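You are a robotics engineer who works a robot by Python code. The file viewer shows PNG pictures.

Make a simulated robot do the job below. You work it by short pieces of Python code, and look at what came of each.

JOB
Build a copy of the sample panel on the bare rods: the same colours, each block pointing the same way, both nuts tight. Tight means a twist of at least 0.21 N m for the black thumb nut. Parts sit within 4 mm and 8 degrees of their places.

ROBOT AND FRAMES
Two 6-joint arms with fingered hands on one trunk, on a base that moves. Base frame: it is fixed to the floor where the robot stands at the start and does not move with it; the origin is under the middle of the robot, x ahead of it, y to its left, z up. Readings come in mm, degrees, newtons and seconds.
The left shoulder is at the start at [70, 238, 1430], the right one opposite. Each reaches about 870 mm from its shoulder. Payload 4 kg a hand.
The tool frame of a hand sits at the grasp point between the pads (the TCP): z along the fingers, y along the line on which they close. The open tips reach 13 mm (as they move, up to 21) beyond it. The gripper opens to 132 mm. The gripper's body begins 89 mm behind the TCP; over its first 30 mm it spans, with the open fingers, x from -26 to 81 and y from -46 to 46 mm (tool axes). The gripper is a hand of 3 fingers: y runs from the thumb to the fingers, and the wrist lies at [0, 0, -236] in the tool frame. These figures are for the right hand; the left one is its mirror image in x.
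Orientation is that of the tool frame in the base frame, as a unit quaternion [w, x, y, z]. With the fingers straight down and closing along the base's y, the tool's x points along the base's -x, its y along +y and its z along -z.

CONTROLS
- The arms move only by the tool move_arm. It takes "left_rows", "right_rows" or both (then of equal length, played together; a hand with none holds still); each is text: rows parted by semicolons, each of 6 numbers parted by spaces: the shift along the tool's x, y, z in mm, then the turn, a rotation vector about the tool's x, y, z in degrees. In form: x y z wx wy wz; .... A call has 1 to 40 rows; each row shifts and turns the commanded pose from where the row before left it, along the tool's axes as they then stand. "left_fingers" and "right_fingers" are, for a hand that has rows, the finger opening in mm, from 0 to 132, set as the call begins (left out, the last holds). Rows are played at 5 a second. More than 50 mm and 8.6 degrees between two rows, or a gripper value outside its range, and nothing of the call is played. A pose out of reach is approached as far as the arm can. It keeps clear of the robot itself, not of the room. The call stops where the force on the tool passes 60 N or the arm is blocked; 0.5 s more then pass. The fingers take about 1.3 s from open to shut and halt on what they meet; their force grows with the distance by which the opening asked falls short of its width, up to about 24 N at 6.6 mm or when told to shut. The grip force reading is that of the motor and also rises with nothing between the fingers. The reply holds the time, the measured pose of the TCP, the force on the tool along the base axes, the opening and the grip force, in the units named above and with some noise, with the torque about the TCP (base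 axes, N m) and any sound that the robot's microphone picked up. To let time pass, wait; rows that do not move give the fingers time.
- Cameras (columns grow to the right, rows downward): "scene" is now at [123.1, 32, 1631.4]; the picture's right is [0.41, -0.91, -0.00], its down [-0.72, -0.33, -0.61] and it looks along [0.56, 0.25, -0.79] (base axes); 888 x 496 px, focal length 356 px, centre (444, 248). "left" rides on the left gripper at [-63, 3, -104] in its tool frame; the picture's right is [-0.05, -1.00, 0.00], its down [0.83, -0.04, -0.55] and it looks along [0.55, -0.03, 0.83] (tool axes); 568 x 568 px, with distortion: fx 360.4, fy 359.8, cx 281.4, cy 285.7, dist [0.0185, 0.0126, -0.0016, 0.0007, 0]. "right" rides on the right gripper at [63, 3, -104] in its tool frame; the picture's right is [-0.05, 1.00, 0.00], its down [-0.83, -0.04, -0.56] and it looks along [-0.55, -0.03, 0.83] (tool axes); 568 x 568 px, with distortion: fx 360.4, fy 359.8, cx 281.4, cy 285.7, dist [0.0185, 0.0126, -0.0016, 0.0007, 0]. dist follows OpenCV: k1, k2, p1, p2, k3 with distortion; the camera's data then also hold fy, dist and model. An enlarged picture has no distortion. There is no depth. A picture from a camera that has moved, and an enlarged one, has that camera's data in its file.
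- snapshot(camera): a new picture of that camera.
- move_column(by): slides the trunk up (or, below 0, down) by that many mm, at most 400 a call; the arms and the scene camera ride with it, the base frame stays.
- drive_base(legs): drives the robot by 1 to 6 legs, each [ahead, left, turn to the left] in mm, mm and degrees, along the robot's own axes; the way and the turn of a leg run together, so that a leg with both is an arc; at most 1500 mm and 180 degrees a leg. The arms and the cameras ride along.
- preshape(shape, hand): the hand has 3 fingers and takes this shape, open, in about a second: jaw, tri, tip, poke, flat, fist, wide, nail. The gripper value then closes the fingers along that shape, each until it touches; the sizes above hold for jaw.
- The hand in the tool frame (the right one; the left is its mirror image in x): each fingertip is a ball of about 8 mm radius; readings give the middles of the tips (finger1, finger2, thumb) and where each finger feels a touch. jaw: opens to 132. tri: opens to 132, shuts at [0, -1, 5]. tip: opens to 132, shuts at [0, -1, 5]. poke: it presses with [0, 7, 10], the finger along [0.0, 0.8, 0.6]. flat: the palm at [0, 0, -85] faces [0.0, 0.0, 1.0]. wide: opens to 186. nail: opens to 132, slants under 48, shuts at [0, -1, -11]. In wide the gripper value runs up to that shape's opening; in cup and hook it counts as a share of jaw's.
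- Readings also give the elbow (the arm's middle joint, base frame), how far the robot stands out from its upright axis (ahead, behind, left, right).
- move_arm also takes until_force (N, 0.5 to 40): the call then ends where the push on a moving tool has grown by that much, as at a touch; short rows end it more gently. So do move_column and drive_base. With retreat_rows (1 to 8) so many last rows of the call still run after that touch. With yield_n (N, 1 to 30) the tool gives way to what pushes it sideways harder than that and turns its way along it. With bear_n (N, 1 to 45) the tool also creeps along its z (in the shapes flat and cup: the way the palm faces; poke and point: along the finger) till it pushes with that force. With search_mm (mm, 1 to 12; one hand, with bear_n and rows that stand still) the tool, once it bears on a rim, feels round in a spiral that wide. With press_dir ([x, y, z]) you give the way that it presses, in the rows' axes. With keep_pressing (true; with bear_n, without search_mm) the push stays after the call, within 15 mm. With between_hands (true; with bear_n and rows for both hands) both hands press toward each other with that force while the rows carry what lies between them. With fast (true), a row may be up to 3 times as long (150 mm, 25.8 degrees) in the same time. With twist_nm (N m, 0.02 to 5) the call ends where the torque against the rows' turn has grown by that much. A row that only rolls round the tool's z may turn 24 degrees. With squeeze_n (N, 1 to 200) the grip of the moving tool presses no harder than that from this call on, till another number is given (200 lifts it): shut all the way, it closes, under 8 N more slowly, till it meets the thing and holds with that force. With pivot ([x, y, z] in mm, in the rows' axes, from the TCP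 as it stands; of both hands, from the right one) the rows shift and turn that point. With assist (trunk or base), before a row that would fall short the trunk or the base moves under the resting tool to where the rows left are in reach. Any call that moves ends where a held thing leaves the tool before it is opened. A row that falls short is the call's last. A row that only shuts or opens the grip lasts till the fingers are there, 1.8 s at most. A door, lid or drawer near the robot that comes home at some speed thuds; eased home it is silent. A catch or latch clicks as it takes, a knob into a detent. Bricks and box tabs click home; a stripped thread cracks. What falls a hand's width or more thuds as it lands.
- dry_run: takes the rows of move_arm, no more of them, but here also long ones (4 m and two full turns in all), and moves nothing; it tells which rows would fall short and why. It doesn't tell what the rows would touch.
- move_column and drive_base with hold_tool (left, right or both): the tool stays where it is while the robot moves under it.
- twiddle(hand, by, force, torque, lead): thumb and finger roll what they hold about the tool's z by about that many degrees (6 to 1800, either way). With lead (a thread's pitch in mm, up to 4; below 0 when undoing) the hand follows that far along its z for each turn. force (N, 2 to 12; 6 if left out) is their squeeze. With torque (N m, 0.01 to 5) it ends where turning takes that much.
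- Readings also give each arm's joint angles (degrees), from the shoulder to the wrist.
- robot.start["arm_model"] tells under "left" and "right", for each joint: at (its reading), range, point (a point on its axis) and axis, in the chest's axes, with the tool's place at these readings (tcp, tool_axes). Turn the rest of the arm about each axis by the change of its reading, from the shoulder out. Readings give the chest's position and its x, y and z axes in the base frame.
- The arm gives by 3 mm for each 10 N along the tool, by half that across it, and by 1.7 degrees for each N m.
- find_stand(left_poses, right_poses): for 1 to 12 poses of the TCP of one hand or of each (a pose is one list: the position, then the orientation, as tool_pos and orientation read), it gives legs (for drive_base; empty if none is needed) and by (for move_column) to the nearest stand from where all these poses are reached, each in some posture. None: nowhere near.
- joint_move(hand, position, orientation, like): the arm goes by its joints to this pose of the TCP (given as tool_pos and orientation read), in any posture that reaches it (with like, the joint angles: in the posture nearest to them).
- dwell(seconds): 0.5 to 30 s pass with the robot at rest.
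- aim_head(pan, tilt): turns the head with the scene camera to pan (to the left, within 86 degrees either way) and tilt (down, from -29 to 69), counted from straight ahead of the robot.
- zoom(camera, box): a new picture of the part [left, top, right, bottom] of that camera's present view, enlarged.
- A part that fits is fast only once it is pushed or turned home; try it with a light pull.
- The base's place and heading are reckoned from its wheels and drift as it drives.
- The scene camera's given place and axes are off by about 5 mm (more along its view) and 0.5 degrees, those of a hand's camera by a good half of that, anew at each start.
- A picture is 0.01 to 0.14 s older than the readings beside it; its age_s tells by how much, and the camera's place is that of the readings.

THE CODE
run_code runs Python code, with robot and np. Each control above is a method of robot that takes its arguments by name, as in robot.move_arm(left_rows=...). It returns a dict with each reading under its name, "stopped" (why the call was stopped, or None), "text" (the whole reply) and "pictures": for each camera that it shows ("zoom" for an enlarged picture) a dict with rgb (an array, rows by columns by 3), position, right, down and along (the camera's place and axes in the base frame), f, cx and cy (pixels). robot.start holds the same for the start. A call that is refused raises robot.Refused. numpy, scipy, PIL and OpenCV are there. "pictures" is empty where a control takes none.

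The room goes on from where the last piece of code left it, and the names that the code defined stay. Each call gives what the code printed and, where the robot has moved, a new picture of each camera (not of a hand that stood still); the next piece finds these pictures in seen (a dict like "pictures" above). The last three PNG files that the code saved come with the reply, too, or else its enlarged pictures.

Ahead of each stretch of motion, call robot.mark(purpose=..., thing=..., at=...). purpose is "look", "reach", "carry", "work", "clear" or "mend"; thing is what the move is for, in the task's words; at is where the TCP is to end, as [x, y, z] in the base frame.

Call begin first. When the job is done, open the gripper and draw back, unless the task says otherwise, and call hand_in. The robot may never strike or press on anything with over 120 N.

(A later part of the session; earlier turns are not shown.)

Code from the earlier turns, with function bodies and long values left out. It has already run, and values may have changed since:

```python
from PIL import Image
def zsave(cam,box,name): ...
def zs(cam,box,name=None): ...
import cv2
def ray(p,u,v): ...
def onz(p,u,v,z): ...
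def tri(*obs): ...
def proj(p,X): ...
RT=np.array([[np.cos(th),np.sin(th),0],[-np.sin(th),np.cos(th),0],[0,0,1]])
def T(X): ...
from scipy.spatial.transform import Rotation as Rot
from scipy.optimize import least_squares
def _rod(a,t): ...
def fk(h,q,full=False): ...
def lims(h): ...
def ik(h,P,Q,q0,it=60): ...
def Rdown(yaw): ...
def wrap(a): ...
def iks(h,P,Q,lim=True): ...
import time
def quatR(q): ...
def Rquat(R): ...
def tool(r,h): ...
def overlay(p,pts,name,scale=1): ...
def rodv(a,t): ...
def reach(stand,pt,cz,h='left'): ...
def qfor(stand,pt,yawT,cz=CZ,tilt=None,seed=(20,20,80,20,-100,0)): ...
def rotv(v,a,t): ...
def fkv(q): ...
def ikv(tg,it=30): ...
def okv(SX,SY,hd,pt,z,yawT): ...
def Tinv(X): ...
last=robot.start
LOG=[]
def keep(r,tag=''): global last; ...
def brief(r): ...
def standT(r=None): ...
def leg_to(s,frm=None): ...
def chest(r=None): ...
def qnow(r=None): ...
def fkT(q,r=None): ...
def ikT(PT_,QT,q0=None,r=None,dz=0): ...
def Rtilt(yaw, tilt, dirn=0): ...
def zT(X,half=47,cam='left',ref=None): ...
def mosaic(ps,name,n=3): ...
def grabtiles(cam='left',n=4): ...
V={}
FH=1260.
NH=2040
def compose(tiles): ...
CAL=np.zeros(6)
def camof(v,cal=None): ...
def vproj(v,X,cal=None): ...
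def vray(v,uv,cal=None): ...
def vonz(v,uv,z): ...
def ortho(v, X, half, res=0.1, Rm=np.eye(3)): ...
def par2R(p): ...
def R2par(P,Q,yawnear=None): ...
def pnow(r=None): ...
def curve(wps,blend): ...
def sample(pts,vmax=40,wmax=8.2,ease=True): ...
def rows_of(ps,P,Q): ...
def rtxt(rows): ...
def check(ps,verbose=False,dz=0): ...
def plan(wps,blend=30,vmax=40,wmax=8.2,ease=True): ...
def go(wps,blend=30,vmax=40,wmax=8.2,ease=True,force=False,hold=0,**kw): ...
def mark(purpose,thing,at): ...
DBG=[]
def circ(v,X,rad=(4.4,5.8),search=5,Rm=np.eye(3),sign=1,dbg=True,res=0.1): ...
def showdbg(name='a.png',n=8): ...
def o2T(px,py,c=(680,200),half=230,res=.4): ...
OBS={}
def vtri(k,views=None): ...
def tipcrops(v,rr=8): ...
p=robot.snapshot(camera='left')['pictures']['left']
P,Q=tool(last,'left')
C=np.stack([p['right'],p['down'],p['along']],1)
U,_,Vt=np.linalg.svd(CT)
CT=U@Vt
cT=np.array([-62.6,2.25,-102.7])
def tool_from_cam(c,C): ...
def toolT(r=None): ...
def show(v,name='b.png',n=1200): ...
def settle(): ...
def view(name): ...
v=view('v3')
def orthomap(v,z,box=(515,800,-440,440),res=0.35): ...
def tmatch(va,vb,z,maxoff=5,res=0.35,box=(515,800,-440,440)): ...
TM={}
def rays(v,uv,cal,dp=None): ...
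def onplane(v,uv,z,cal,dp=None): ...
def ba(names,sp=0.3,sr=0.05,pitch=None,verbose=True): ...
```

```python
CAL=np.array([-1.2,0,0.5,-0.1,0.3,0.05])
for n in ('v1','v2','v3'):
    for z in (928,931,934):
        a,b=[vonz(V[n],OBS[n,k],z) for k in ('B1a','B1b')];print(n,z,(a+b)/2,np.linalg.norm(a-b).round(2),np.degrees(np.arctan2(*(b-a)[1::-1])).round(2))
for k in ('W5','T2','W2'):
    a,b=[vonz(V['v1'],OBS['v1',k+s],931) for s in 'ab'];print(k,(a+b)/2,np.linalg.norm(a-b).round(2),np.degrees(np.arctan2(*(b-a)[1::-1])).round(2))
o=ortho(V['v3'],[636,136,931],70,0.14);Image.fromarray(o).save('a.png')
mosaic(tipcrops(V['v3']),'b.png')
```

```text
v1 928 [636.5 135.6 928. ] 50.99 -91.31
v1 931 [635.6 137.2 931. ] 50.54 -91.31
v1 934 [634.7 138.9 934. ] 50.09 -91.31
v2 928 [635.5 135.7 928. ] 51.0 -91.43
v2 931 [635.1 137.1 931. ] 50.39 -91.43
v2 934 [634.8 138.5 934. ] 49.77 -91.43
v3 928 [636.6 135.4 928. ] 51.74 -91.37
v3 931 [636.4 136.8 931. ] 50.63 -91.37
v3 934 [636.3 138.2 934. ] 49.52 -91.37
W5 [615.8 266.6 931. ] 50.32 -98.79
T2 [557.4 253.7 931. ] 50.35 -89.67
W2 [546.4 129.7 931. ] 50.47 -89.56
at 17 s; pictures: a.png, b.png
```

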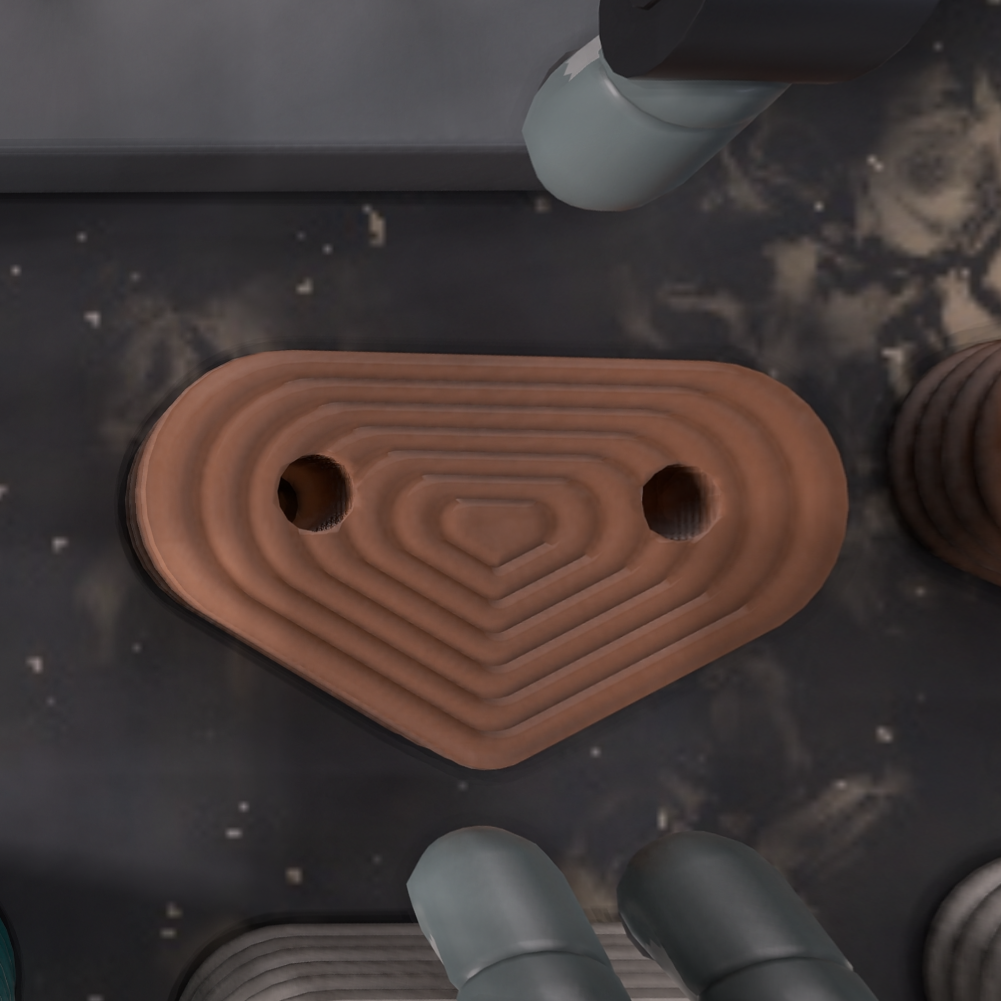

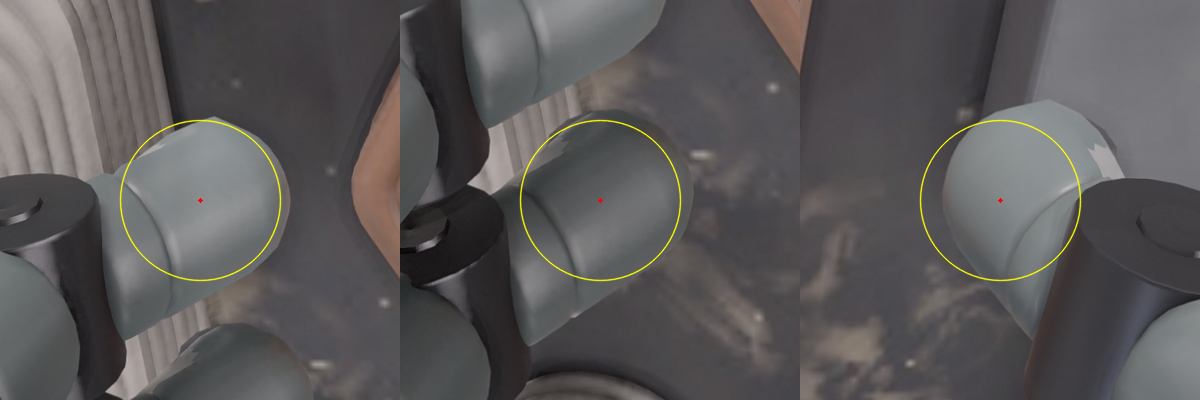

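```python
CAL=np.array([-2.6,0,0.5,-0.1,0.3,0.05])
mark('reach','brown block',[627.9,137.4,928.5])
r=go([[627.9,137.4,928.5,178.6,0,0]],vmax=16,until_force=6)
print(pnow())
r=keep(robot.move_arm(left_rows='0 0 0 0 0 0',left_fingers=35,squeeze_n=15));brief(r);print(r['text'])
v=view('g1');show(v)
```

```text
margins [ 85.1  35.7  65.1 150.9  22.4  21.9] rows 4 
t 19.2 stop None | T pos [628.3 137.8 928. ] yaw 178.69 z [  0.2  -0.1 -57.3] F [ 0.4  0.1 -0.1] tq [0.01, -0.03, 0.02] gap 66.1 0.1 q [19.0, 12.8, 0.0, 68.2, 12.1, -87.4, -149.9] cz 1493.4
[627.7 136.7 929.5 178.6   0.2  -0.2]
t 20.6 stop None | T pos [627.6 138.  928.2] yaw 178.69 z [  0.2  -0.1 -57.3] F [ 0.8 -0.7 -0.3] tq [0.0, 0.03, 0.02] gap 48.9 15.4 q [18.9, 12.8, 0.0, 68.2, 12.1, -87.4, -149.8] cz 1493.4
time: 20.6
left_tool_pos: [544.3, 341.5, 928.2]
left_orientation: [-0.001, 0.811, -0.585, 0.002]
left_ft_force: [1.0, -0.4, -0.3]
left_mean force: [0.34, -0.26, 0.12]
left_torque: [0.0, 0.03, 0.02]
left_finger_gap: 48.9
left_grip_force: 15.4
left_shape: jaw
left_fingertips: [[-11.7, 31.8, 5.5], [11.9, 32.5, 5.8], [0.5, -33.5, 4.1]]
left_touch: [[-8.5, 27.5, 4.8], [9.4, 27.5, 5.0], [0.2, -27.6, 3.7]]
left_joint angles: [18.9, 12.8, 0.0, 68.2, 12.1, -87.4, -149.8]
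left_elbow: [231.1, 400.6, 1207.3]
right_tool_pos: [243.9, -303.5, 1224.4]
right_orientation: [-0.001, 0.143, 0.99, -0.001]
right_ft_force: [0.1, 0.1, -0.5]
right_mean force: [0.03, -0.1, -0.03]
right_torque: [-0.02, 0.01, 0.01]
right_finger_gap: 131.7
right_grip_force: 0.0
right_shape: jaw
right_fingertips: [[11.9, 73.3, 5.1], [-12.3, 74.2, 5.5], [0.2, -74.6, 3.3]]
right_joint angles: [-27.9, 136.4, 0.0, 121.8, -64.0, 42.6, 122.4]
right_elbow: [20.6, -338.8, 1683.9]
left joints allow a turn about the tool's z of: [20.0, -320.0]
trunk travel left (down, up): [-939.0, 1.0]
robot x, y, heading: [-48.6, 157.6, -16.8]
stands out: [580.0, 257.0, 416.0, 537.0]
chest position: [-43.9, 160.3, 1493.4]
chest axes: [[0.9585, -0.285, -0.0025], [0.285, 0.9585, 0.0003], [0.0023, -0.001, 1.0]]
head pan, tilt: [24.3, 52.3]
at 21 s; pictures: scene, left, b.png
```

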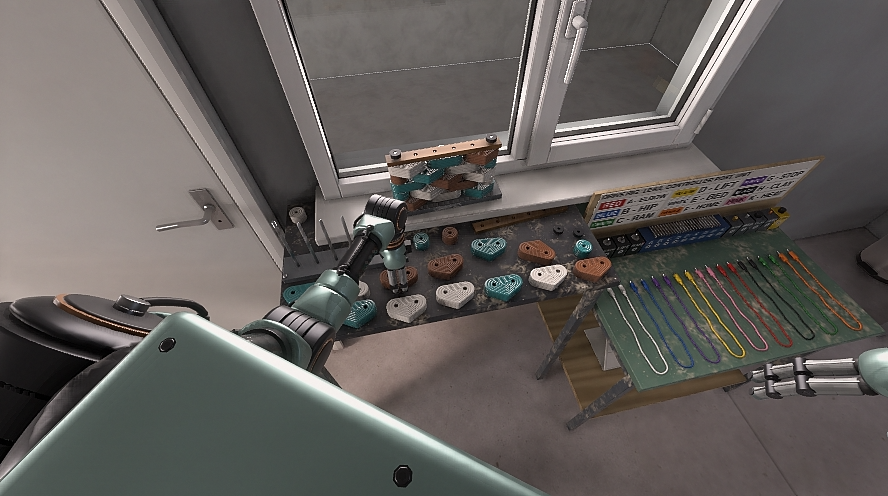

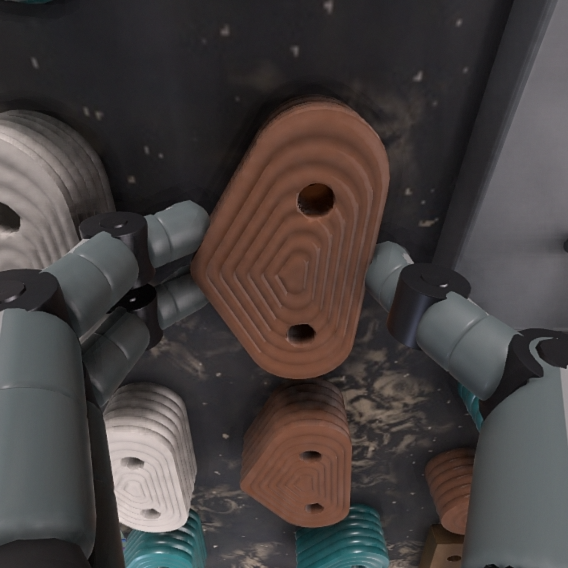

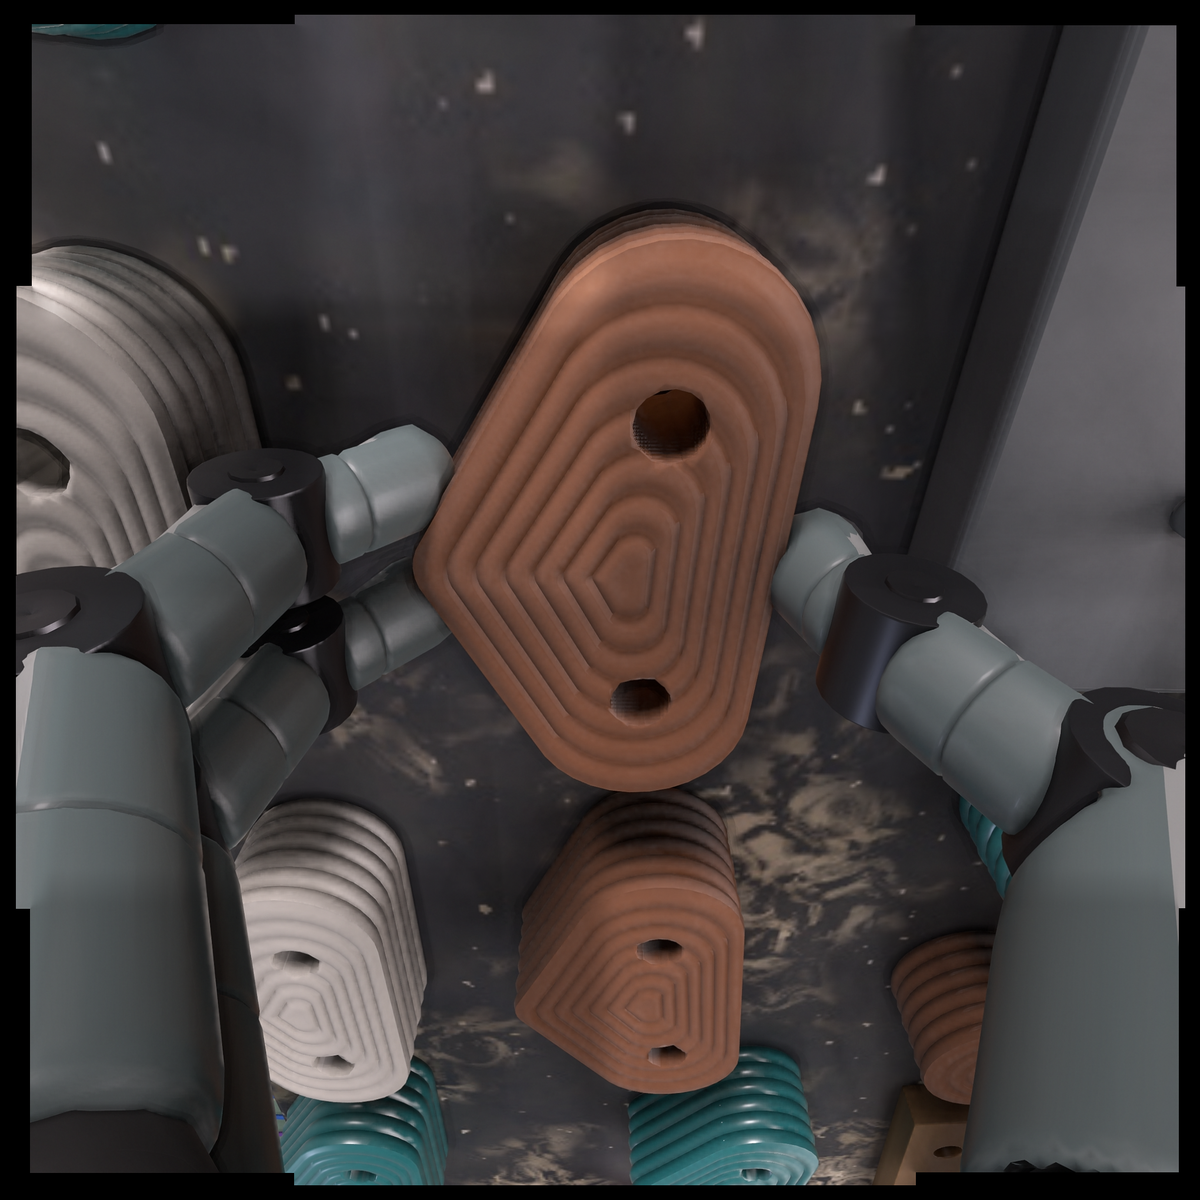

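```python
for n,v in V.items():
    P,Q=toolT(v['r']);print(n,v['P'],P,'diff',v['P']-P,'tool frame',Q.T@(v['P']-P),np.round(np.degrees(Rot.from_matrix(v['Q']@Q.T).as_rotvec()),2).tolist())
def inhand(v,z0=-4,y0=-7,pitch=50.,x0=0):
    # hole centres of the held block in the tool frame, depth from the known pitch
    Rm=v['Q']@np.diag([1,-1,-1.])
    uv=[circ(v,v['P']+v['Q']@np.array([x+x0,y0,z0]),rad=(4.9,5.6),Rm=Rm,search=5)[0] for x in (-25,25)]
    c,C=camof(v);ct=v['Q'].T@(c-v['P']);ds=[v['Q'].T@vray(v,u)[1] for u in uv]
    a,b=[d/d[2] for d in ds];h=pitch/np.linalg.norm(a-b)
    A,B=ct+h*a,ct+h*b
    return A,B,uv
A,B,uv=inhand(V['g1']);print(A,B,(A+B)/2,V['g1']['P']+V['g1']['Q']@((A+B)/2));showdbg()
TM['v3','g1']=tmatch(V['v3'],V['g1'],903.);d=np.array([m[3]-m[2] for m in TM['v3','g1']]);print(len(d),np.median(d,0),d.std(0))
x=ba(['v1','v2','v3','g1'],1,0.15,50)
```

```text
v1 [ 570.3  259.2 1168.9] [ 570.5  257.8 1168.7] diff [-0.2  1.4  0.2] tool frame [-1.4  0.1 -0.3] [-0.14, 0.18, 0.04]
v2 [ 615.7  186.4 1075.2] [ 615.8  186.4 1075.2] diff [-0.1 -0.  -0. ] tool frame [0.  0.1 0. ] [-0.02, -0.01, -0.0]
v3 [629.7 138.4 966. ] [629.  140.  965.3] diff [ 0.7 -1.6  0.7] tool frame [ 1.6 -0.7 -0.7] [-0.15, 0.14, -0.17]
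g1 [626.3 135.8 929.5] [627.6 138.  928.2] diff [-1.3 -2.2  1.3] tool frame [ 2.2  1.2 -1.3] [-0.05, 0.17, -0.13]
[-26.2  -7.5  -4.1] [23.8 -7.6 -4.1] [-1.2 -7.6 -4.1] [633.9 136.9 933.6]
66 [-0.8 -1.9  0. ] [0.4 0.5 0. ]
cal [-0.78, -0.45, 0.79, -0.06, 0.27, 0.15] +- [2.39, 2.5, 2.49, 0.1, 0.2, 0.27] zt,zb [904.1 932.8] [2.5 2.5] rms 1.0
   v1 [0.55, -1.12, -0.43, -0.0, -0.0, -0.07]
   v2 [0.18, -0.16, 0.94, 0.05, -0.01, 0.02]
   v3 [-1.07, 0.17, 0.07, -0.02, 0.03, 0.03]
   g1 [0.07, 1.1, -0.39, -0.03, -0.07, 0.01]
at 21 s; pictures: a.png
```

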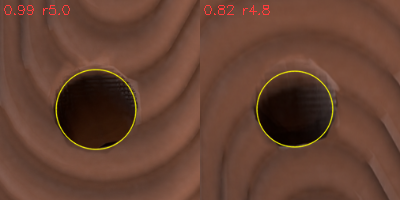

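```python
def camtool(p): return tool_from_cam(RT@np.array(p['position']),RT@np.stack([p['right'],p['down'],p['along']],1))
for tag,r in [('s',robot.start)]+LOG:
    if 'left' in r.get('pictures',{}):
        print(r['time'],toolT(r)[0],camtool(r['pictures']['left'])[0]-toolT(r)[0])
    else: print(r['time'],toolT(r)[0],list(r.get('pictures',{})),fkT(qnow(r),r)[0]-toolT(r)[0])
print(toolT()[0])
r=keep(robot.dwell(seconds=0.5));print(toolT(r)[0],toolT()[0],r['chest position'],r['left_joint angles'])
```

```text
0.0 [ 400.2  202.5 1275. ] [ 0.3  1.6 -0.1]
1.3 [ 401.1  204.  1337. ] [] [-1.8  0.1  1.3]
3.4 [ 452.7  249.3 1338.2] [] [-2.   3.5 -0.4]
10.6 [ 570.5  257.8 1168.7] [] [-0.4  0.6  2. ]
12.9 [ 615.8  186.4 1075.2] [] [-0.5  1.9  1.1]
16.0 [ 615.8  186.4 1075.2] [] [-0.3  2.1  1.1]
17.4 [629.  140.  965.3] [] [-0.7 -0.2  1.1]
19.2 [628.3 137.8 928. ] [] [-2.1  0.7  1.5]
20.6 [627.6 138.  928.2] [] [-2.1  1.   0.4]
[626.3 135.8 929.5]
[627.7 138.  928.1] [626.4 135.8 929.5] [-43.9, 160.3, 1493.4] [19.0, 12.8, 0.0, 68.2, 12.1, -87.4, -149.8]
at 21 s; pictures: scene
```

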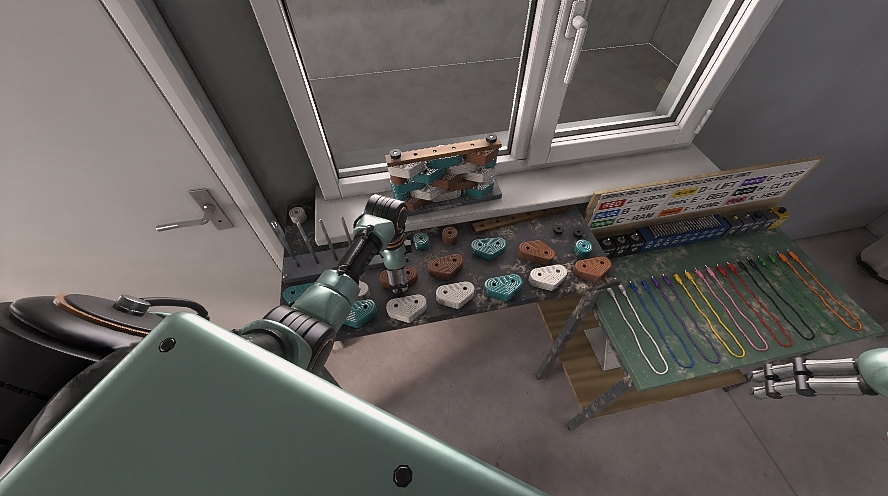

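```python
for v in V.values():
    v.setdefault('c0',v['c'].copy());v.setdefault('C0',v['C'].copy())
def setsrc(src):
    for v in V.values():
        if src=='cam': v['c'],v['C']=v['c0'],v['C0'];v['P'],v['Q']=tool_from_cam(v['c'],v['C']);continue
        P,Q=toolT(v['r']) if src=='tool' else fkT(qnow(v['r']),v['r'])
        U,_,Vt=np.linalg.svd(Q);Q=U@Vt
        v['P'],v['Q']=P,Q;v['c']=P+Q@cT;v['C']=Q@CT
for src in ('cam','tool','fk'):
    setsrc(src);print(src);x=ba(['v1','v2','v3','g1'],1,0.1,50)
setsrc('cam')
```

```text
cam
cal [-0.82, -0.44, 0.77, -0.06, 0.28, 0.16] +- [2.4, 2.5, 2.47, 0.08, 0.18, 0.24] zt,zb [904.1 932.9] [2.5 2.5] rms 1.0
   v1 [0.54, -1.11, -0.45, -0.0, 0.0, -0.07]
   v2 [0.17, -0.15, 0.93, 0.05, -0.01, 0.02]
   v3 [-1.06, 0.16, 0.08, -0.01, 0.03, 0.03]
   g1 [0.09, 1.1, -0.38, -0.02, -0.06, 0.01]
tool
cal [-1.07, -0.34, 0.62, -0.08, 0.22, -0.03] +- [2.54, 2.47, 2.41, 0.09, 0.18, 0.23] zt,zb [903.6 932.2] [2.4 2.4] rms 1.0
   v1 [0.4, 0.59, -0.7, -0.02, 0.06, 0.06]
   v2 [0.38, 0.4, 0.27, 0.12, -0.13, 0.08]
   v3 [-0.06, -0.7, 0.11, -0.11, 0.04, -0.07]
   g1 [-0.89, -0.32, 0.21, -0.02, -0.03, -0.05]
fk
cal [-1.75, -0.09, 0.05, -0.04, 0.11, 0.11] +- [3.1, 2.43, 2.3, 0.09, 0.17, 0.23] zt,zb [905.1 933.8] [2.4 2.4] rms 1.0
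   v1 [0.18, 1.08, -1.33, 0.01, 0.1, 0.05]
   v2 [-0.03, -0.61, 0.25, 0.04, -0.01, -0.0]
   v3 [-0.34, 0.26, -0.02, 0.02, -0.0, -0.01]
   g1 [0.17, -0.52, 0.71, -0.13, -0.12, -0.02]
at 21 s; pictures: none, as the robot has not moved
```

```python
def fused(r,camPQ):
    PQ=[camPQ,toolT(r),fkT(qnow(r),r)]
    P=np.average([a[0] for a in PQ],0,[1,1,0.6]);M=np.average([a[1] for a in PQ],0,[1,1,0.6]);U,_,Vt=np.linalg.svd(M)
    return P,U@Vt
def fuseview(v):
    v.setdefault('c0',v['c'].copy());v.setdefault('C0',v['C'].copy())
    v['P'],v['Q']=fused(v['r'],tool_from_cam(v['c0'],v['C0']));v['c']=v['P']+v['Q']@cT;v['C']=v['Q']@CT
for v in V.values(): fuseview(v)
def view(name):
    settle()
    v=dict(r=last);v.update(compose(grabtiles()));fuseview(v);V[name]=v
    return v
CAL=np.array([-2.0,0,0.5,-0.07,0.22,0.08])
x=ba(['v1','v2','v3','g1'],0.6,0.1,50)
def crop(v,uv,h=50,k=4):
    M=np.array([[k,0,k*(h-uv[0])],[0,k,k*(h-uv[1])]],float);return cv2.warpAffine(v['rgb'],M,(2*h*k,2*h*k),flags=cv2.INTER_CUBIC)
def tipdet(v,uv,h=14,dbg=True):
    k=4;o=crop(v,uv,h,k);g=cv2.GaussianBlur(o.astype(np.float32).min(2),(0,0),2)
    m=(g>max(g.max()-14,0.9*g.max())).astype(np.uint8);n,lab,stt,cen=cv2.connectedComponentsWithStats(m)
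    i=1+np.argmax(stt[1:,4]);u=np.array(uv)+cen[i]/k-h
    if dbg:
        o=crop(v,u,25,4);cv2.drawMarker(o,(100,100),(255,0,0),0,12,1);DBG.append(o)
    return u
v=V['v1'];tips1={3:(1163,266),4:(1098,460),5:(1046,613),6:(1035,770)};feet1={2:(880,46),3:(858,203),4:(838,335),5:(822,451),6:(808,550)}
for i,u in tips1.items():
    OBS['v1','tip%d'%i]=tipdet(v,np.array(u)*1.5)
showdbg()
for z in (914,916,918,920):
    F=np.array([vonz(v,np.array(u)*1.5,z) for u in feet1.values()]);print(z,F[:,0],F[:,1],np.diff(F[:,1]))
for z in (1076,1078,1080,1082):
    F=np.array([vonz(v,OBS['v1','tip%d'%i],z) for i in (3,4,5)]);print(z,F[:,0],F[:,1],np.diff(F[:,1]))
for z in (1092,1095,1098): print(z,vonz(v,OBS['v1','tip6'],z))
```

```text
cal [-2.28, -0.48, 0.88, -0.07, 0.25, 0.05] +- [2.87, 2.46, 2.34, 0.08, 0.16, 0.22] zt,zb [903.6 932.4] [2.2 2.2] rms 1.0
   v1 [0.2, 0.05, -0.48, 0.01, 0.05, 0.01]
   v2 [0.24, -0.03, 0.52, 0.07, -0.06, 0.04]
   v3 [-0.36, -0.17, -0.02, -0.04, 0.03, -0.01]
   g1 [-0.11, 0.15, 0.0, -0.04, -0.05, -0.02]
914 [728.1 728.7 728.6 729.3 729.7] [347.3 295.9 244.9 192.5 140.8] [-51.4 -51.  -52.4 -51.7]
916 [727.  727.6 727.5 728.2 728.6] [347.1 296.  245.3 193.2 141.8] [-51.1 -50.8 -52.1 -51.4]
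918 [725.9 726.5 726.4 727.  727.5] [347.  296.2 245.7 193.9 142.8] [-50.8 -50.5 -51.8 -51.1]
920 [724.8 725.4 725.3 725.9 726.4] [346.8 296.3 246.2 194.7 143.9] [-50.5 -50.2 -51.5 -50.8]
1076 [731.1 731.5 731.7] [295.5 243.8 192. ] [-51.7 -51.8]
1078 [729.  729.4 729.6] [295.8 244.6 193.4] [-51.2 -51.2]
1080 [726.9 727.3 727.5] [296.  245.4 194.8] [-50.6 -50.7]
1082 [724.9 725.3 725.5] [296.3 246.2 196.1] [-50.1 -50.1]
1092 [ 733.5  138.  1092. ]
1095 [ 730.1  141.2 1095. ]
1098 [ 726.6  144.3 1098. ]
at 21 s; pictures: a.png
```

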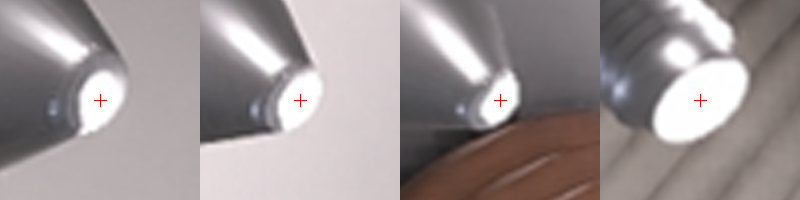

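```python
def pnow(r=None):
    if r is not None: return R2par(*toolT(r))
    return R2par(*cur())
def cur(): return fused(last,toolT())
def go(wps,blend=30,vmax=40,wmax=8.2,ease=True,force=False,hold=0,frm=None,**kw):
    P,Q=frm if frm is not None else cur()
    ps=sample(curve([R2par(P,Q)]+list(wps),blend),vmax,wmax,ease)
    if not check(ps) and not force: raise RuntimeError('path out of limits')
    rows=rows_of(ps,P,Q)+[np.zeros(6)]*hold
    for i in range(0,len(rows),40):
        r=keep(robot.move_arm(left_rows=rtxt(rows[i:i+40]),**kw))
        if r['stopped']: break
    brief(r)
    for ln in r['text'].split('\n'):
        if any(w in ln.lower() for w in ('sound','heard','short','thud','click')): print('   !!',ln)
    return r
ROD={i:np.array([724.5+0.2*(i-1),396.3-50*(i-1),1099.4 if i in (1,6) else 1082.]) for i in range(1,7)}
p=pnow();print(p)
mark('carry','brown block',[717,371,1020])
r=go([[p[0],p[1],990,178.6,0,0],[640,265,1105,180,2,0],[674,341,1131,180,0,0]],blend=45,vmax=38)
print(r['left_touch'] if 'left_touch' in r else None)
v=view('h1');show(v)
```

```text
[626.8 137.3 928.9 178.6   0.2  -0.1]
margins [ 72.2  36.2  45.3 102.9   9.4  22.8] rows 10 
t 24.0 stop None | T pos [ 673.6  339.  1132.6] yaw -179.91 z [ -0.    0.3 -57.3] F [-0.8 -0.4 -2.4] tq [0.0, 0.0, 0.01] gap 48.6 15.0 q [5.7, 61.3, 0.0, 93.4, 61.4, -97.3, -140.6] cz 1493.5
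[[-8.9, 27.1, 4.6], [9.2, 27.9, 5.2], [-0.2, -27.0, 4.3]]
at 24 s; pictures: scene, left, b.png
```

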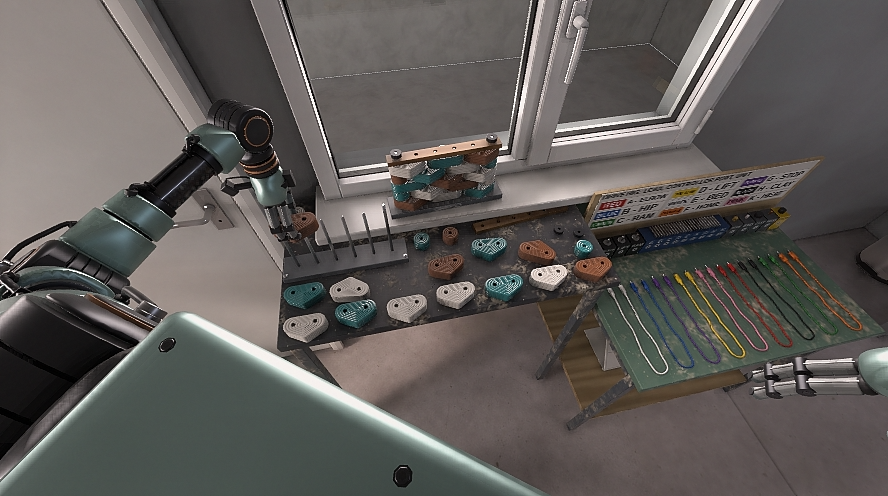

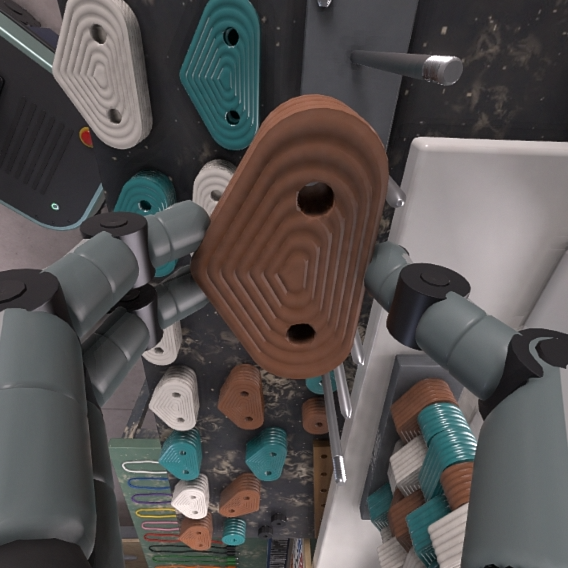

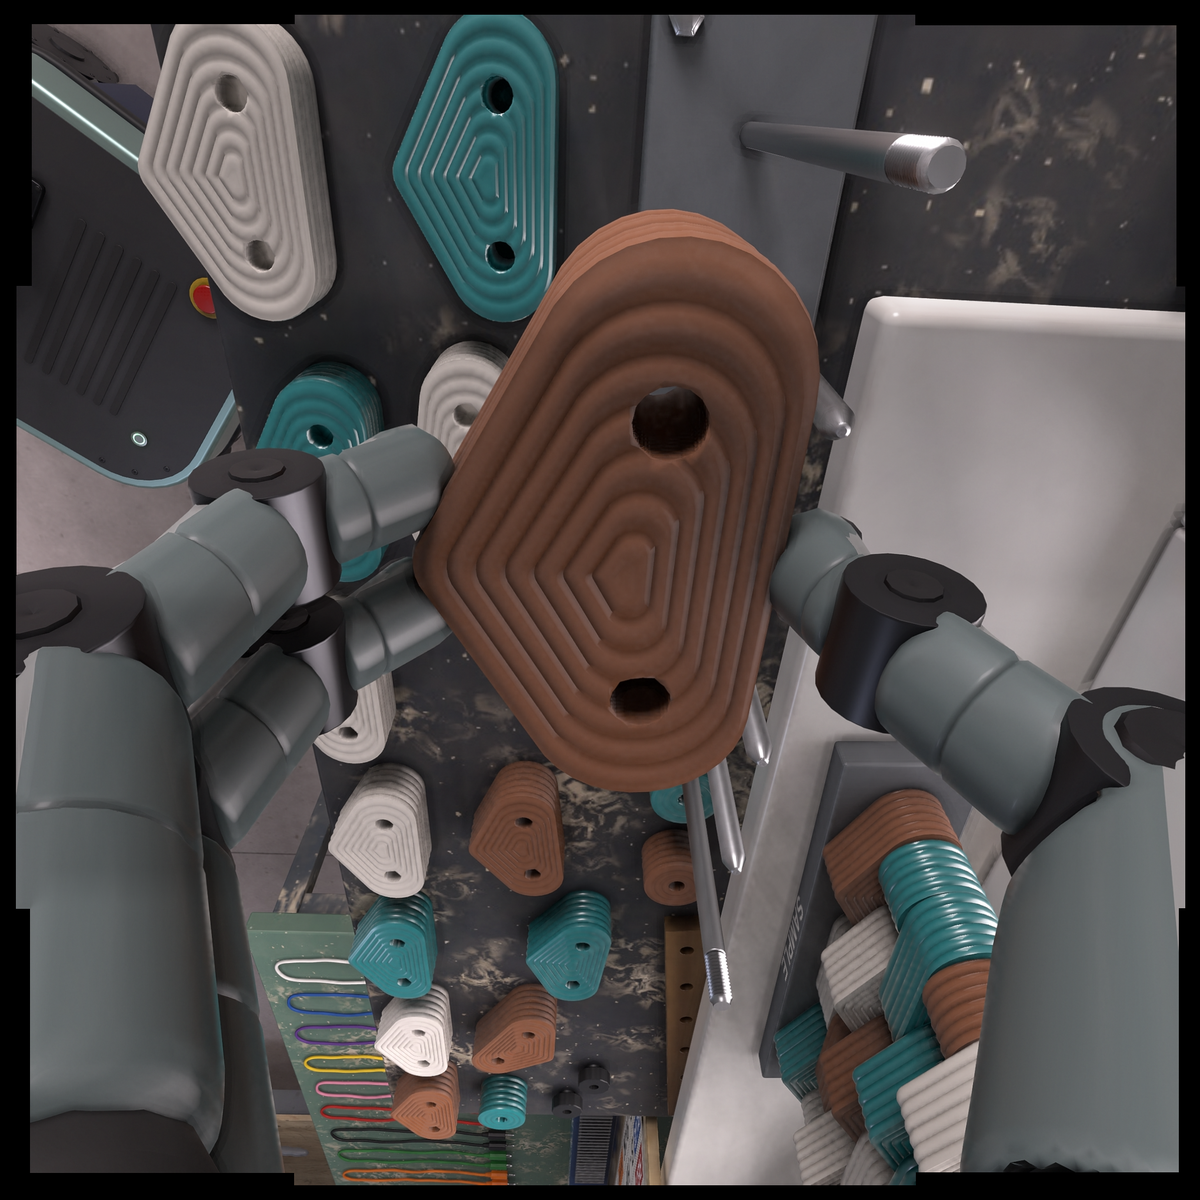

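```python
def rodcrops(v,ids,h=10,res=0.05,rod=None):
    rod=rod or ROD;out=[]
    for i in ids:
        X=rod[i];c,C=camof(v);d=X-c;D=np.linalg.norm(d);d/=D
        uv=vproj(v,X)[0];hh=int(h*FH/((X-c)@C[:,2]));k=200/hh
        M=np.array([[k,0,k*(hh-uv[0])],[0,k,k*(hh-uv[1])]],float);o=cv2.warpAffine(v['rgb'],M,(400,400),flags=cv2.INTER_CUBIC)
        an=np.linspace(0,2*np.pi,25)
        for rr,dz in ([(2.6,0),(4,-16)] if i in (1,6) else [(1.2,0),(4,-8)]):
            pp=(vproj(v,X+np.c_[rr*np.cos(an),rr*np.sin(an),0*an+dz])-uv+hh)*k
            for p in pp: cv2.circle(o,(int(p[0]),int(p[1])),1,(255,0,0),-1)
        cv2.putText(o,'%d uv %.0f %.0f k %.2f'%(i,*uv,k),(3,14),0,0.5,(255,255,0),1);out.append(o)
    return out
v=V['h1'];print(R2par(v['P'],v['Q']))
mosaic(rodcrops(v,[1,2,4,5,6]),'a.png')
```

```text
[ 672.5  338.9 1132.7  180.1    0.     0.2]
at 24 s; pictures: a.png
```

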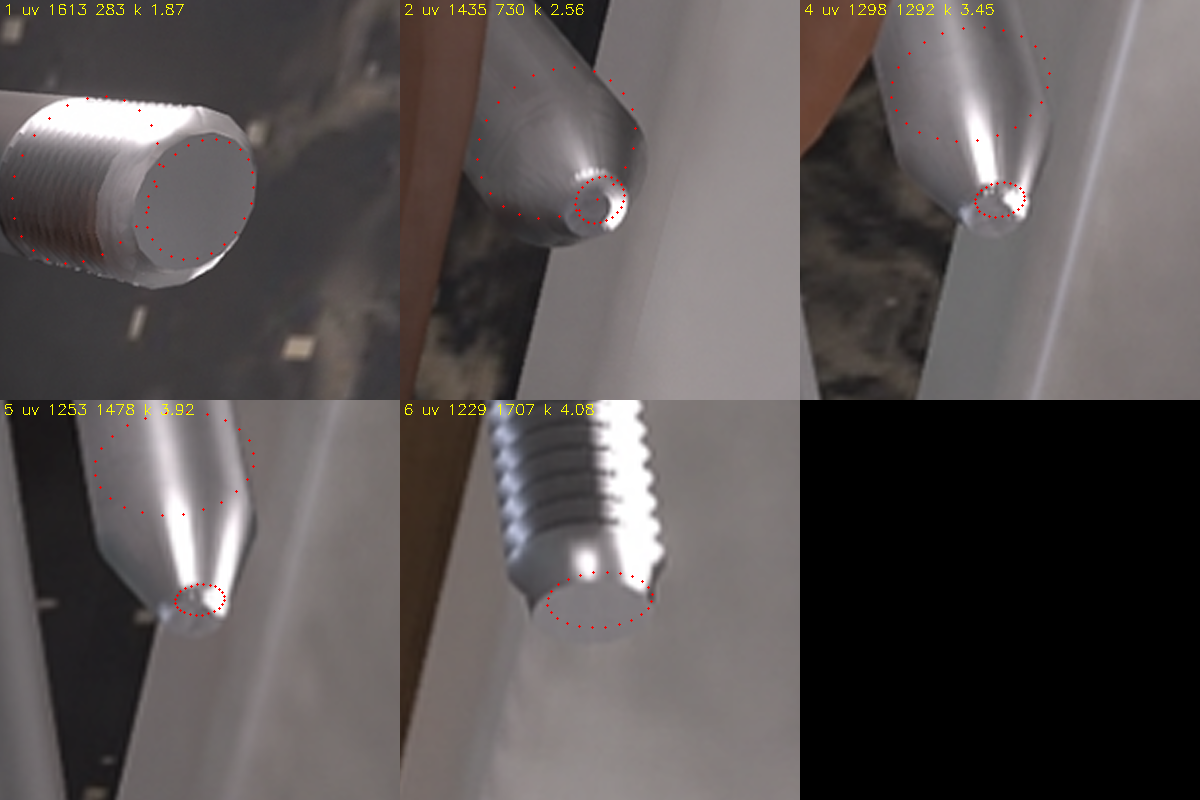

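```python
def sil(v,X,outer,L=12):
    an=np.linspace(0,2*np.pi,72,endpoint=False)
    prof=[(2.9,0),(3.8,-1.6),(3.9,-L)] if outer else [(1.2,0),(1.6,-.5),(4,-5.6),(4,-L)]
    pts=np.vstack([X+np.c_[r*np.cos(an),r*np.sin(an),0*an+dz] for r,dz in prof]);uv=vproj(v,pts)
    idx=cv2.convexHull(uv.astype(np.float32),returnPoints=False)[:,0];H=uv[idx];lastring=idx>=72*(len(prof)-1);cen=H.mean(0)
    P_,N_=[],[]
    for i in range(len(H)):
        j=(i+1)%len(H)
        if lastring[i] and lastring[j]: continue
        d=H[j]-H[i];l=np.linalg.norm(d)
        if l<1e-6: continue
        n=np.array([d[1],-d[0]])/l;n*=np.sign(n@(H[i]-cen))
        m_=max(1,int(round(l/1.5)))
        for t in (np.arange(m_)+.5)/m_: P_.append(H[i]+t*d);N_.append(np.r_[n,l/m_])
    return np.array(P_),np.array(N_)
def grads(v):
    if 'gx' not in v:
        g=cv2.GaussianBlur(np.log(v['rgb'].astype(np.float32)+25),(0,0),1.2)
        v['gx']=cv2.Sobel(g,cv2.CV_32F,1,0)/8;v['gy']=cv2.Sobel(g,cv2.CV_32F,0,1)/8
    return v['gx'],v['gy']
def rodscore(v,X,outer,offs):
    gx,gy=grads(v);P_,N_=sil(v,X,outer,9);sh=vproj(v,X+offs)-vproj(v,X)
    x=(P_[None,:,0]+sh[:,None,0]).astype(np.float32);y=(P_[None,:,1]+sh[:,None,1]).astype(np.float32)
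    a=cv2.remap(gx,x,y,cv2.INTER_LINEAR);b=cv2.remap(gy,x,y,cv2.INTER_LINEAR)
    dn=np.linalg.norm(a*N_[None,:,0,None]+b*N_[None,:,1,None],axis=2);dt=np.linalg.norm(-a*N_[None,:,1,None]+b*N_[None,:,0,None],axis=2)
    return (np.sqrt(np.maximum(dn-dt,0))*N_[:,2]).sum(1)/N_[:,2].sum()
def rodfit(v,ids,search=3,rod=None):
    rod=rod or ROD;out={};ims=[]
    for i in ids:
        X=rod[i].copy()
        for s_,st_ in ((search,.2),(.3,.05)):
            a=np.arange(-s_,s_+1e-6,st_);offs=np.c_[[g.ravel() for g in np.meshgrid(a,a)]+[np.zeros(len(a)**2)]].T
            sc=rodscore(v,X,i in(1,6),offs);X=X+offs[sc.argmax()]
        out[i]=X;print('rod',i,X,'d',np.round(X-rod[i],2)[:2].tolist(),'score %.2f'%sc.max())
        c,C=camof(v);uv=vproj(v,X)[0];hh=int(12*FH/((X-c)@C[:,2]));k=100/hh
        o=cv2.warpAffine(v['rgb'],np.array([[k,0,k*(hh-uv[0])],[0,k,k*(hh-uv[1])]],float),(200,200),flags=cv2.INTER_CUBIC)
        for p in (sil(v,X,i in(1,6),9)[0][::4]-uv+hh)*k: o[int(np.clip(round(p[1]),0,199)),int(np.clip(round(p[0]),0,199))]=(255,0,0)
        cv2.putText(o,str(i),(3,14),0,0.5,(255,255,0),1);DBG.append(o)
    return out
def inhand(v,z0=-4,y0=-7,pitch=50.,x0=0):
    Rm=v['Q']@np.diag([1,-1,-1.])
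    uv=[circ(v,v['P']+v['Q']@np.array([x+x0,y0,z0]),rad=(5.3,5.31),Rm=Rm,search=5)[0] for x in (-25,25)]
    c,C=camof(v);ct=v['Q'].T@(c-v['P']);ds=[v['Q'].T@vray(v,u)[1] for u in uv]
    a,b=[d/d[2] for d in ds];h=pitch/np.linalg.norm(a-b)
    A,B=ct+h*a,ct+h*b
    print('holes in hand',A,B)
    return A,B
import inspect
def circ(v,X,rad=(5.3,5.31),search=5,Rm=np.eye(3),sign=1,dbg=True,res=0.1):
    half=search+rad[1]+2
    o=ortho(v,X,half,res,Rm);g=np.log(o.astype(np.float32).sum(2)+90);g=cv2.GaussianBlur(g,(0,0),0.2/res)
    gx=cv2.Sobel(g,cv2.CV_32F,1,0)/8/res;gy=cv2.Sobel(g,cv2.CV_32F,0,1)/8/res
    mg=np.hypot(gx,gy);k=np.sqrt(1/(mg+0.05));gx*=k;gy*=k
    n=o.shape[0];c0=(n-1)/2;best=(-1e9,)
    an=np.linspace(0,2*np.pi,72,endpoint=False);ca,sa=np.cos(an),np.sin(an)
    def sc(cx,cy,r):
        x=(cx[:,None]+r/res*ca).astype(np.float32);y=(cy[:,None]+r/res*sa).astype(np.float32)
        d=cv2.remap(gx,x,y,cv2.INTER_LINEAR)*ca+cv2.remap(gy,x,y,cv2.INTER_LINEAR)*sa
        return (np.abs(d) if sign==0 else sign*d).mean(1)
    a=np.arange(-search,search+.01,.2)/res+c0;cx,cy=[z.ravel() for z in np.meshgrid(a,a)]
    for r in np.arange(rad[0],rad[1]+.001,.15):
        s=sc(cx,cy,r);i=s.argmax()
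        if s[i]>best[0]: best=(s[i],cx[i],cy[i],r)
    a=np.arange(-.3,.31,.05)/res;dx,dy=[z.ravel() for z in np.meshgrid(a,a)];b0=best
    s=sc(b0[1]+dx,b0[2]+dy,b0[3]);i=s.argmax();s,cx,cy,r=(s[i],b0[1]+dx[i],b0[2]+dy[i],b0[3])
    Xc=np.array(X,float)+Rm@np.array([-(cy-c0)*res,-(cx-c0)*res,0])
    if dbg:
        o=(255*(o/255.)**0.7).astype(np.uint8)
        for t in an[::3]: o[int(round(cy+r/res*np.sin(t))),int(round(cx+r/res*np.cos(t)))]=(255,255,0)
        o=cv2.resize(o,(200,200),interpolation=cv2.INTER_AREA);cv2.putText(o,'%.2f r%.1f'%(s,r),(3,14),0,0.45,(255,60,60),1);DBG.append(o)
    return vproj(v,Xc)[0],float(s),float(r),Xc
def showdbg(name='a.png',n=6):
    if DBG: mosaic([cv2.resize(d,None,fx=1.3,fy=1.3,interpolation=cv2.INTER_CUBIC) for d in DBG],name,min(n,len(DBG)))
    DBG.clear()
v=V['h1'];rf=rodfit(v,[1,2,4,5,6]);A,B=inhand(v);inhand(V['g1']);showdbg()
def target(A,B,ra,rb,yaw0):
    # TCP x,y and yaw that put the held holes A,B (tool frame) over rods ra (left), rb (right)
    u=ra-rb;ang=np.degrees(np.arctan2(-u[0],u[1]))
    d=Rdown(yaw0)@(A-B);d*=np.sign(d[1]);yaw=yaw0+ang-np.degrees(np.arctan2(-d[0],d[1]))
    P=(ra+rb)/2-Rdown(yaw)@((A+B)/2);return P[0],P[1],yaw
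print(target(A,B,rf[1],rf[2],180))
```

```text
rod 1 [ 724.1  396.2 1099.4] d [-0.4, -0.15] score 0.38
rod 2 [ 724.7  345.7 1082. ] d [0.0, -0.6] score 0.28
rod 4 [ 724.9  245.4 1082. ] d [-0.25, -0.9] score 0.26
rod 5 [ 725.   194.8 1082. ] d [-0.3, -1.5] score 0.40
rod 6 [ 724.7  148.5 1099.4] d [-0.8, 2.2] score 0.28
holes in hand [-27.4  -7.6  -5.6] [22.6 -7.7 -5.6]
holes in hand [-26.4  -8.   -4.8] [23.6 -7.9 -4.8]
(np.float64(716.7539381589484), np.float64(368.44937719789544), np.float64(180.62504646553782))
at 24 s; pictures: a.png
```

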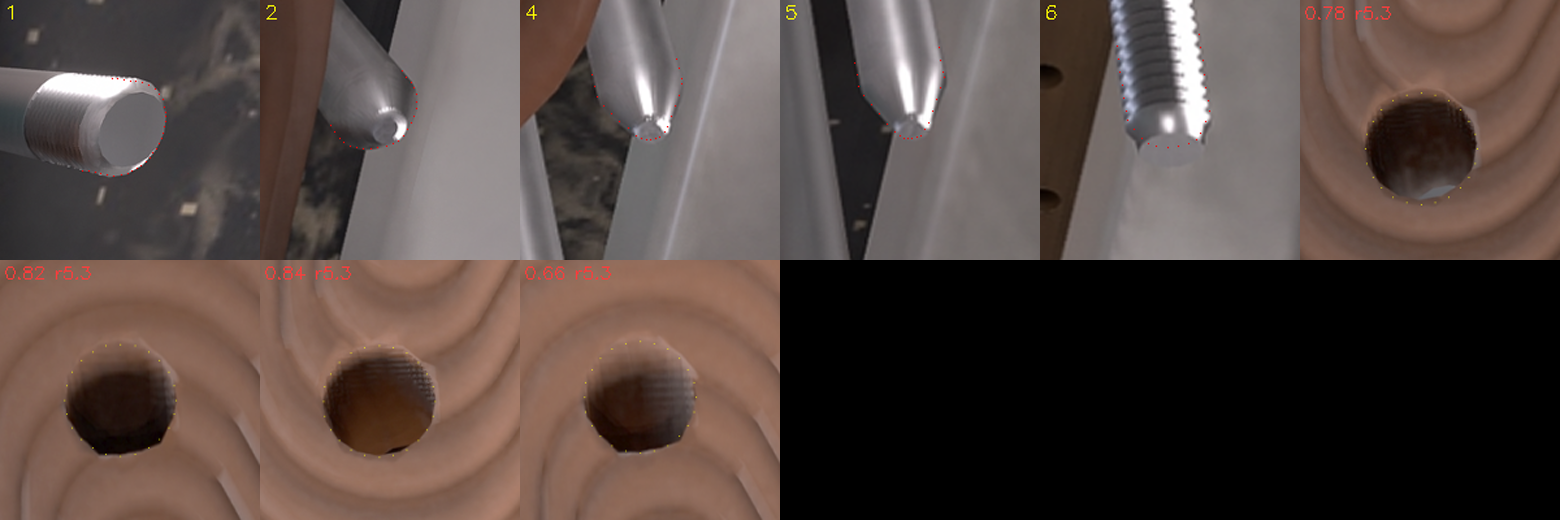

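```python
v=V['h1'];tg=[716.5,369.6,1130.5,180.3,0,0]
mark('carry','brown block',[716.5,369.6,1018])
r=go([tg],frm=(v['P'],v['Q']),vmax=30)
def down(dz,step=5,**kw):
    n=max(1,int(np.ceil(abs(dz)/step)));r=keep(robot.move_arm(left_rows=rtxt([[0,0,dz/n,0,0,0]]*n),**kw));brief(r);return r
r=down(35,until_force=4)
v=view('i1');show(v)
```

```text
margins [ 74.3  80.5  54.5 104.2  16.1  19.7] rows 3 
t 25.1 stop None | T pos [ 716.7  370.2 1130.5] yaw -179.91 z [ -0.3   0.1 -57.3] F [ 0.5  0.6 -1.7] tq [-0.02, 0.03, -0.01] gap 48.6 15.1 q [14.2, 57.9, 0.0, 80.1, 56.2, -98.9, -152.1] cz 1493.5
t 27.1 stop None | T pos [ 717.2  370.1 1093.4] yaw -179.91 z [ -0.2   0.1 -57.3] F [ 0.3 -0.1 -2.1] tq [0.01, 0.03, -0.01] gap 48.6 14.8 q [13.1, 54.5, 0.0, 77.0, 52.7, -95.5, -154.1] cz 1493.5
at 27 s; pictures: scene, left, b.png
```

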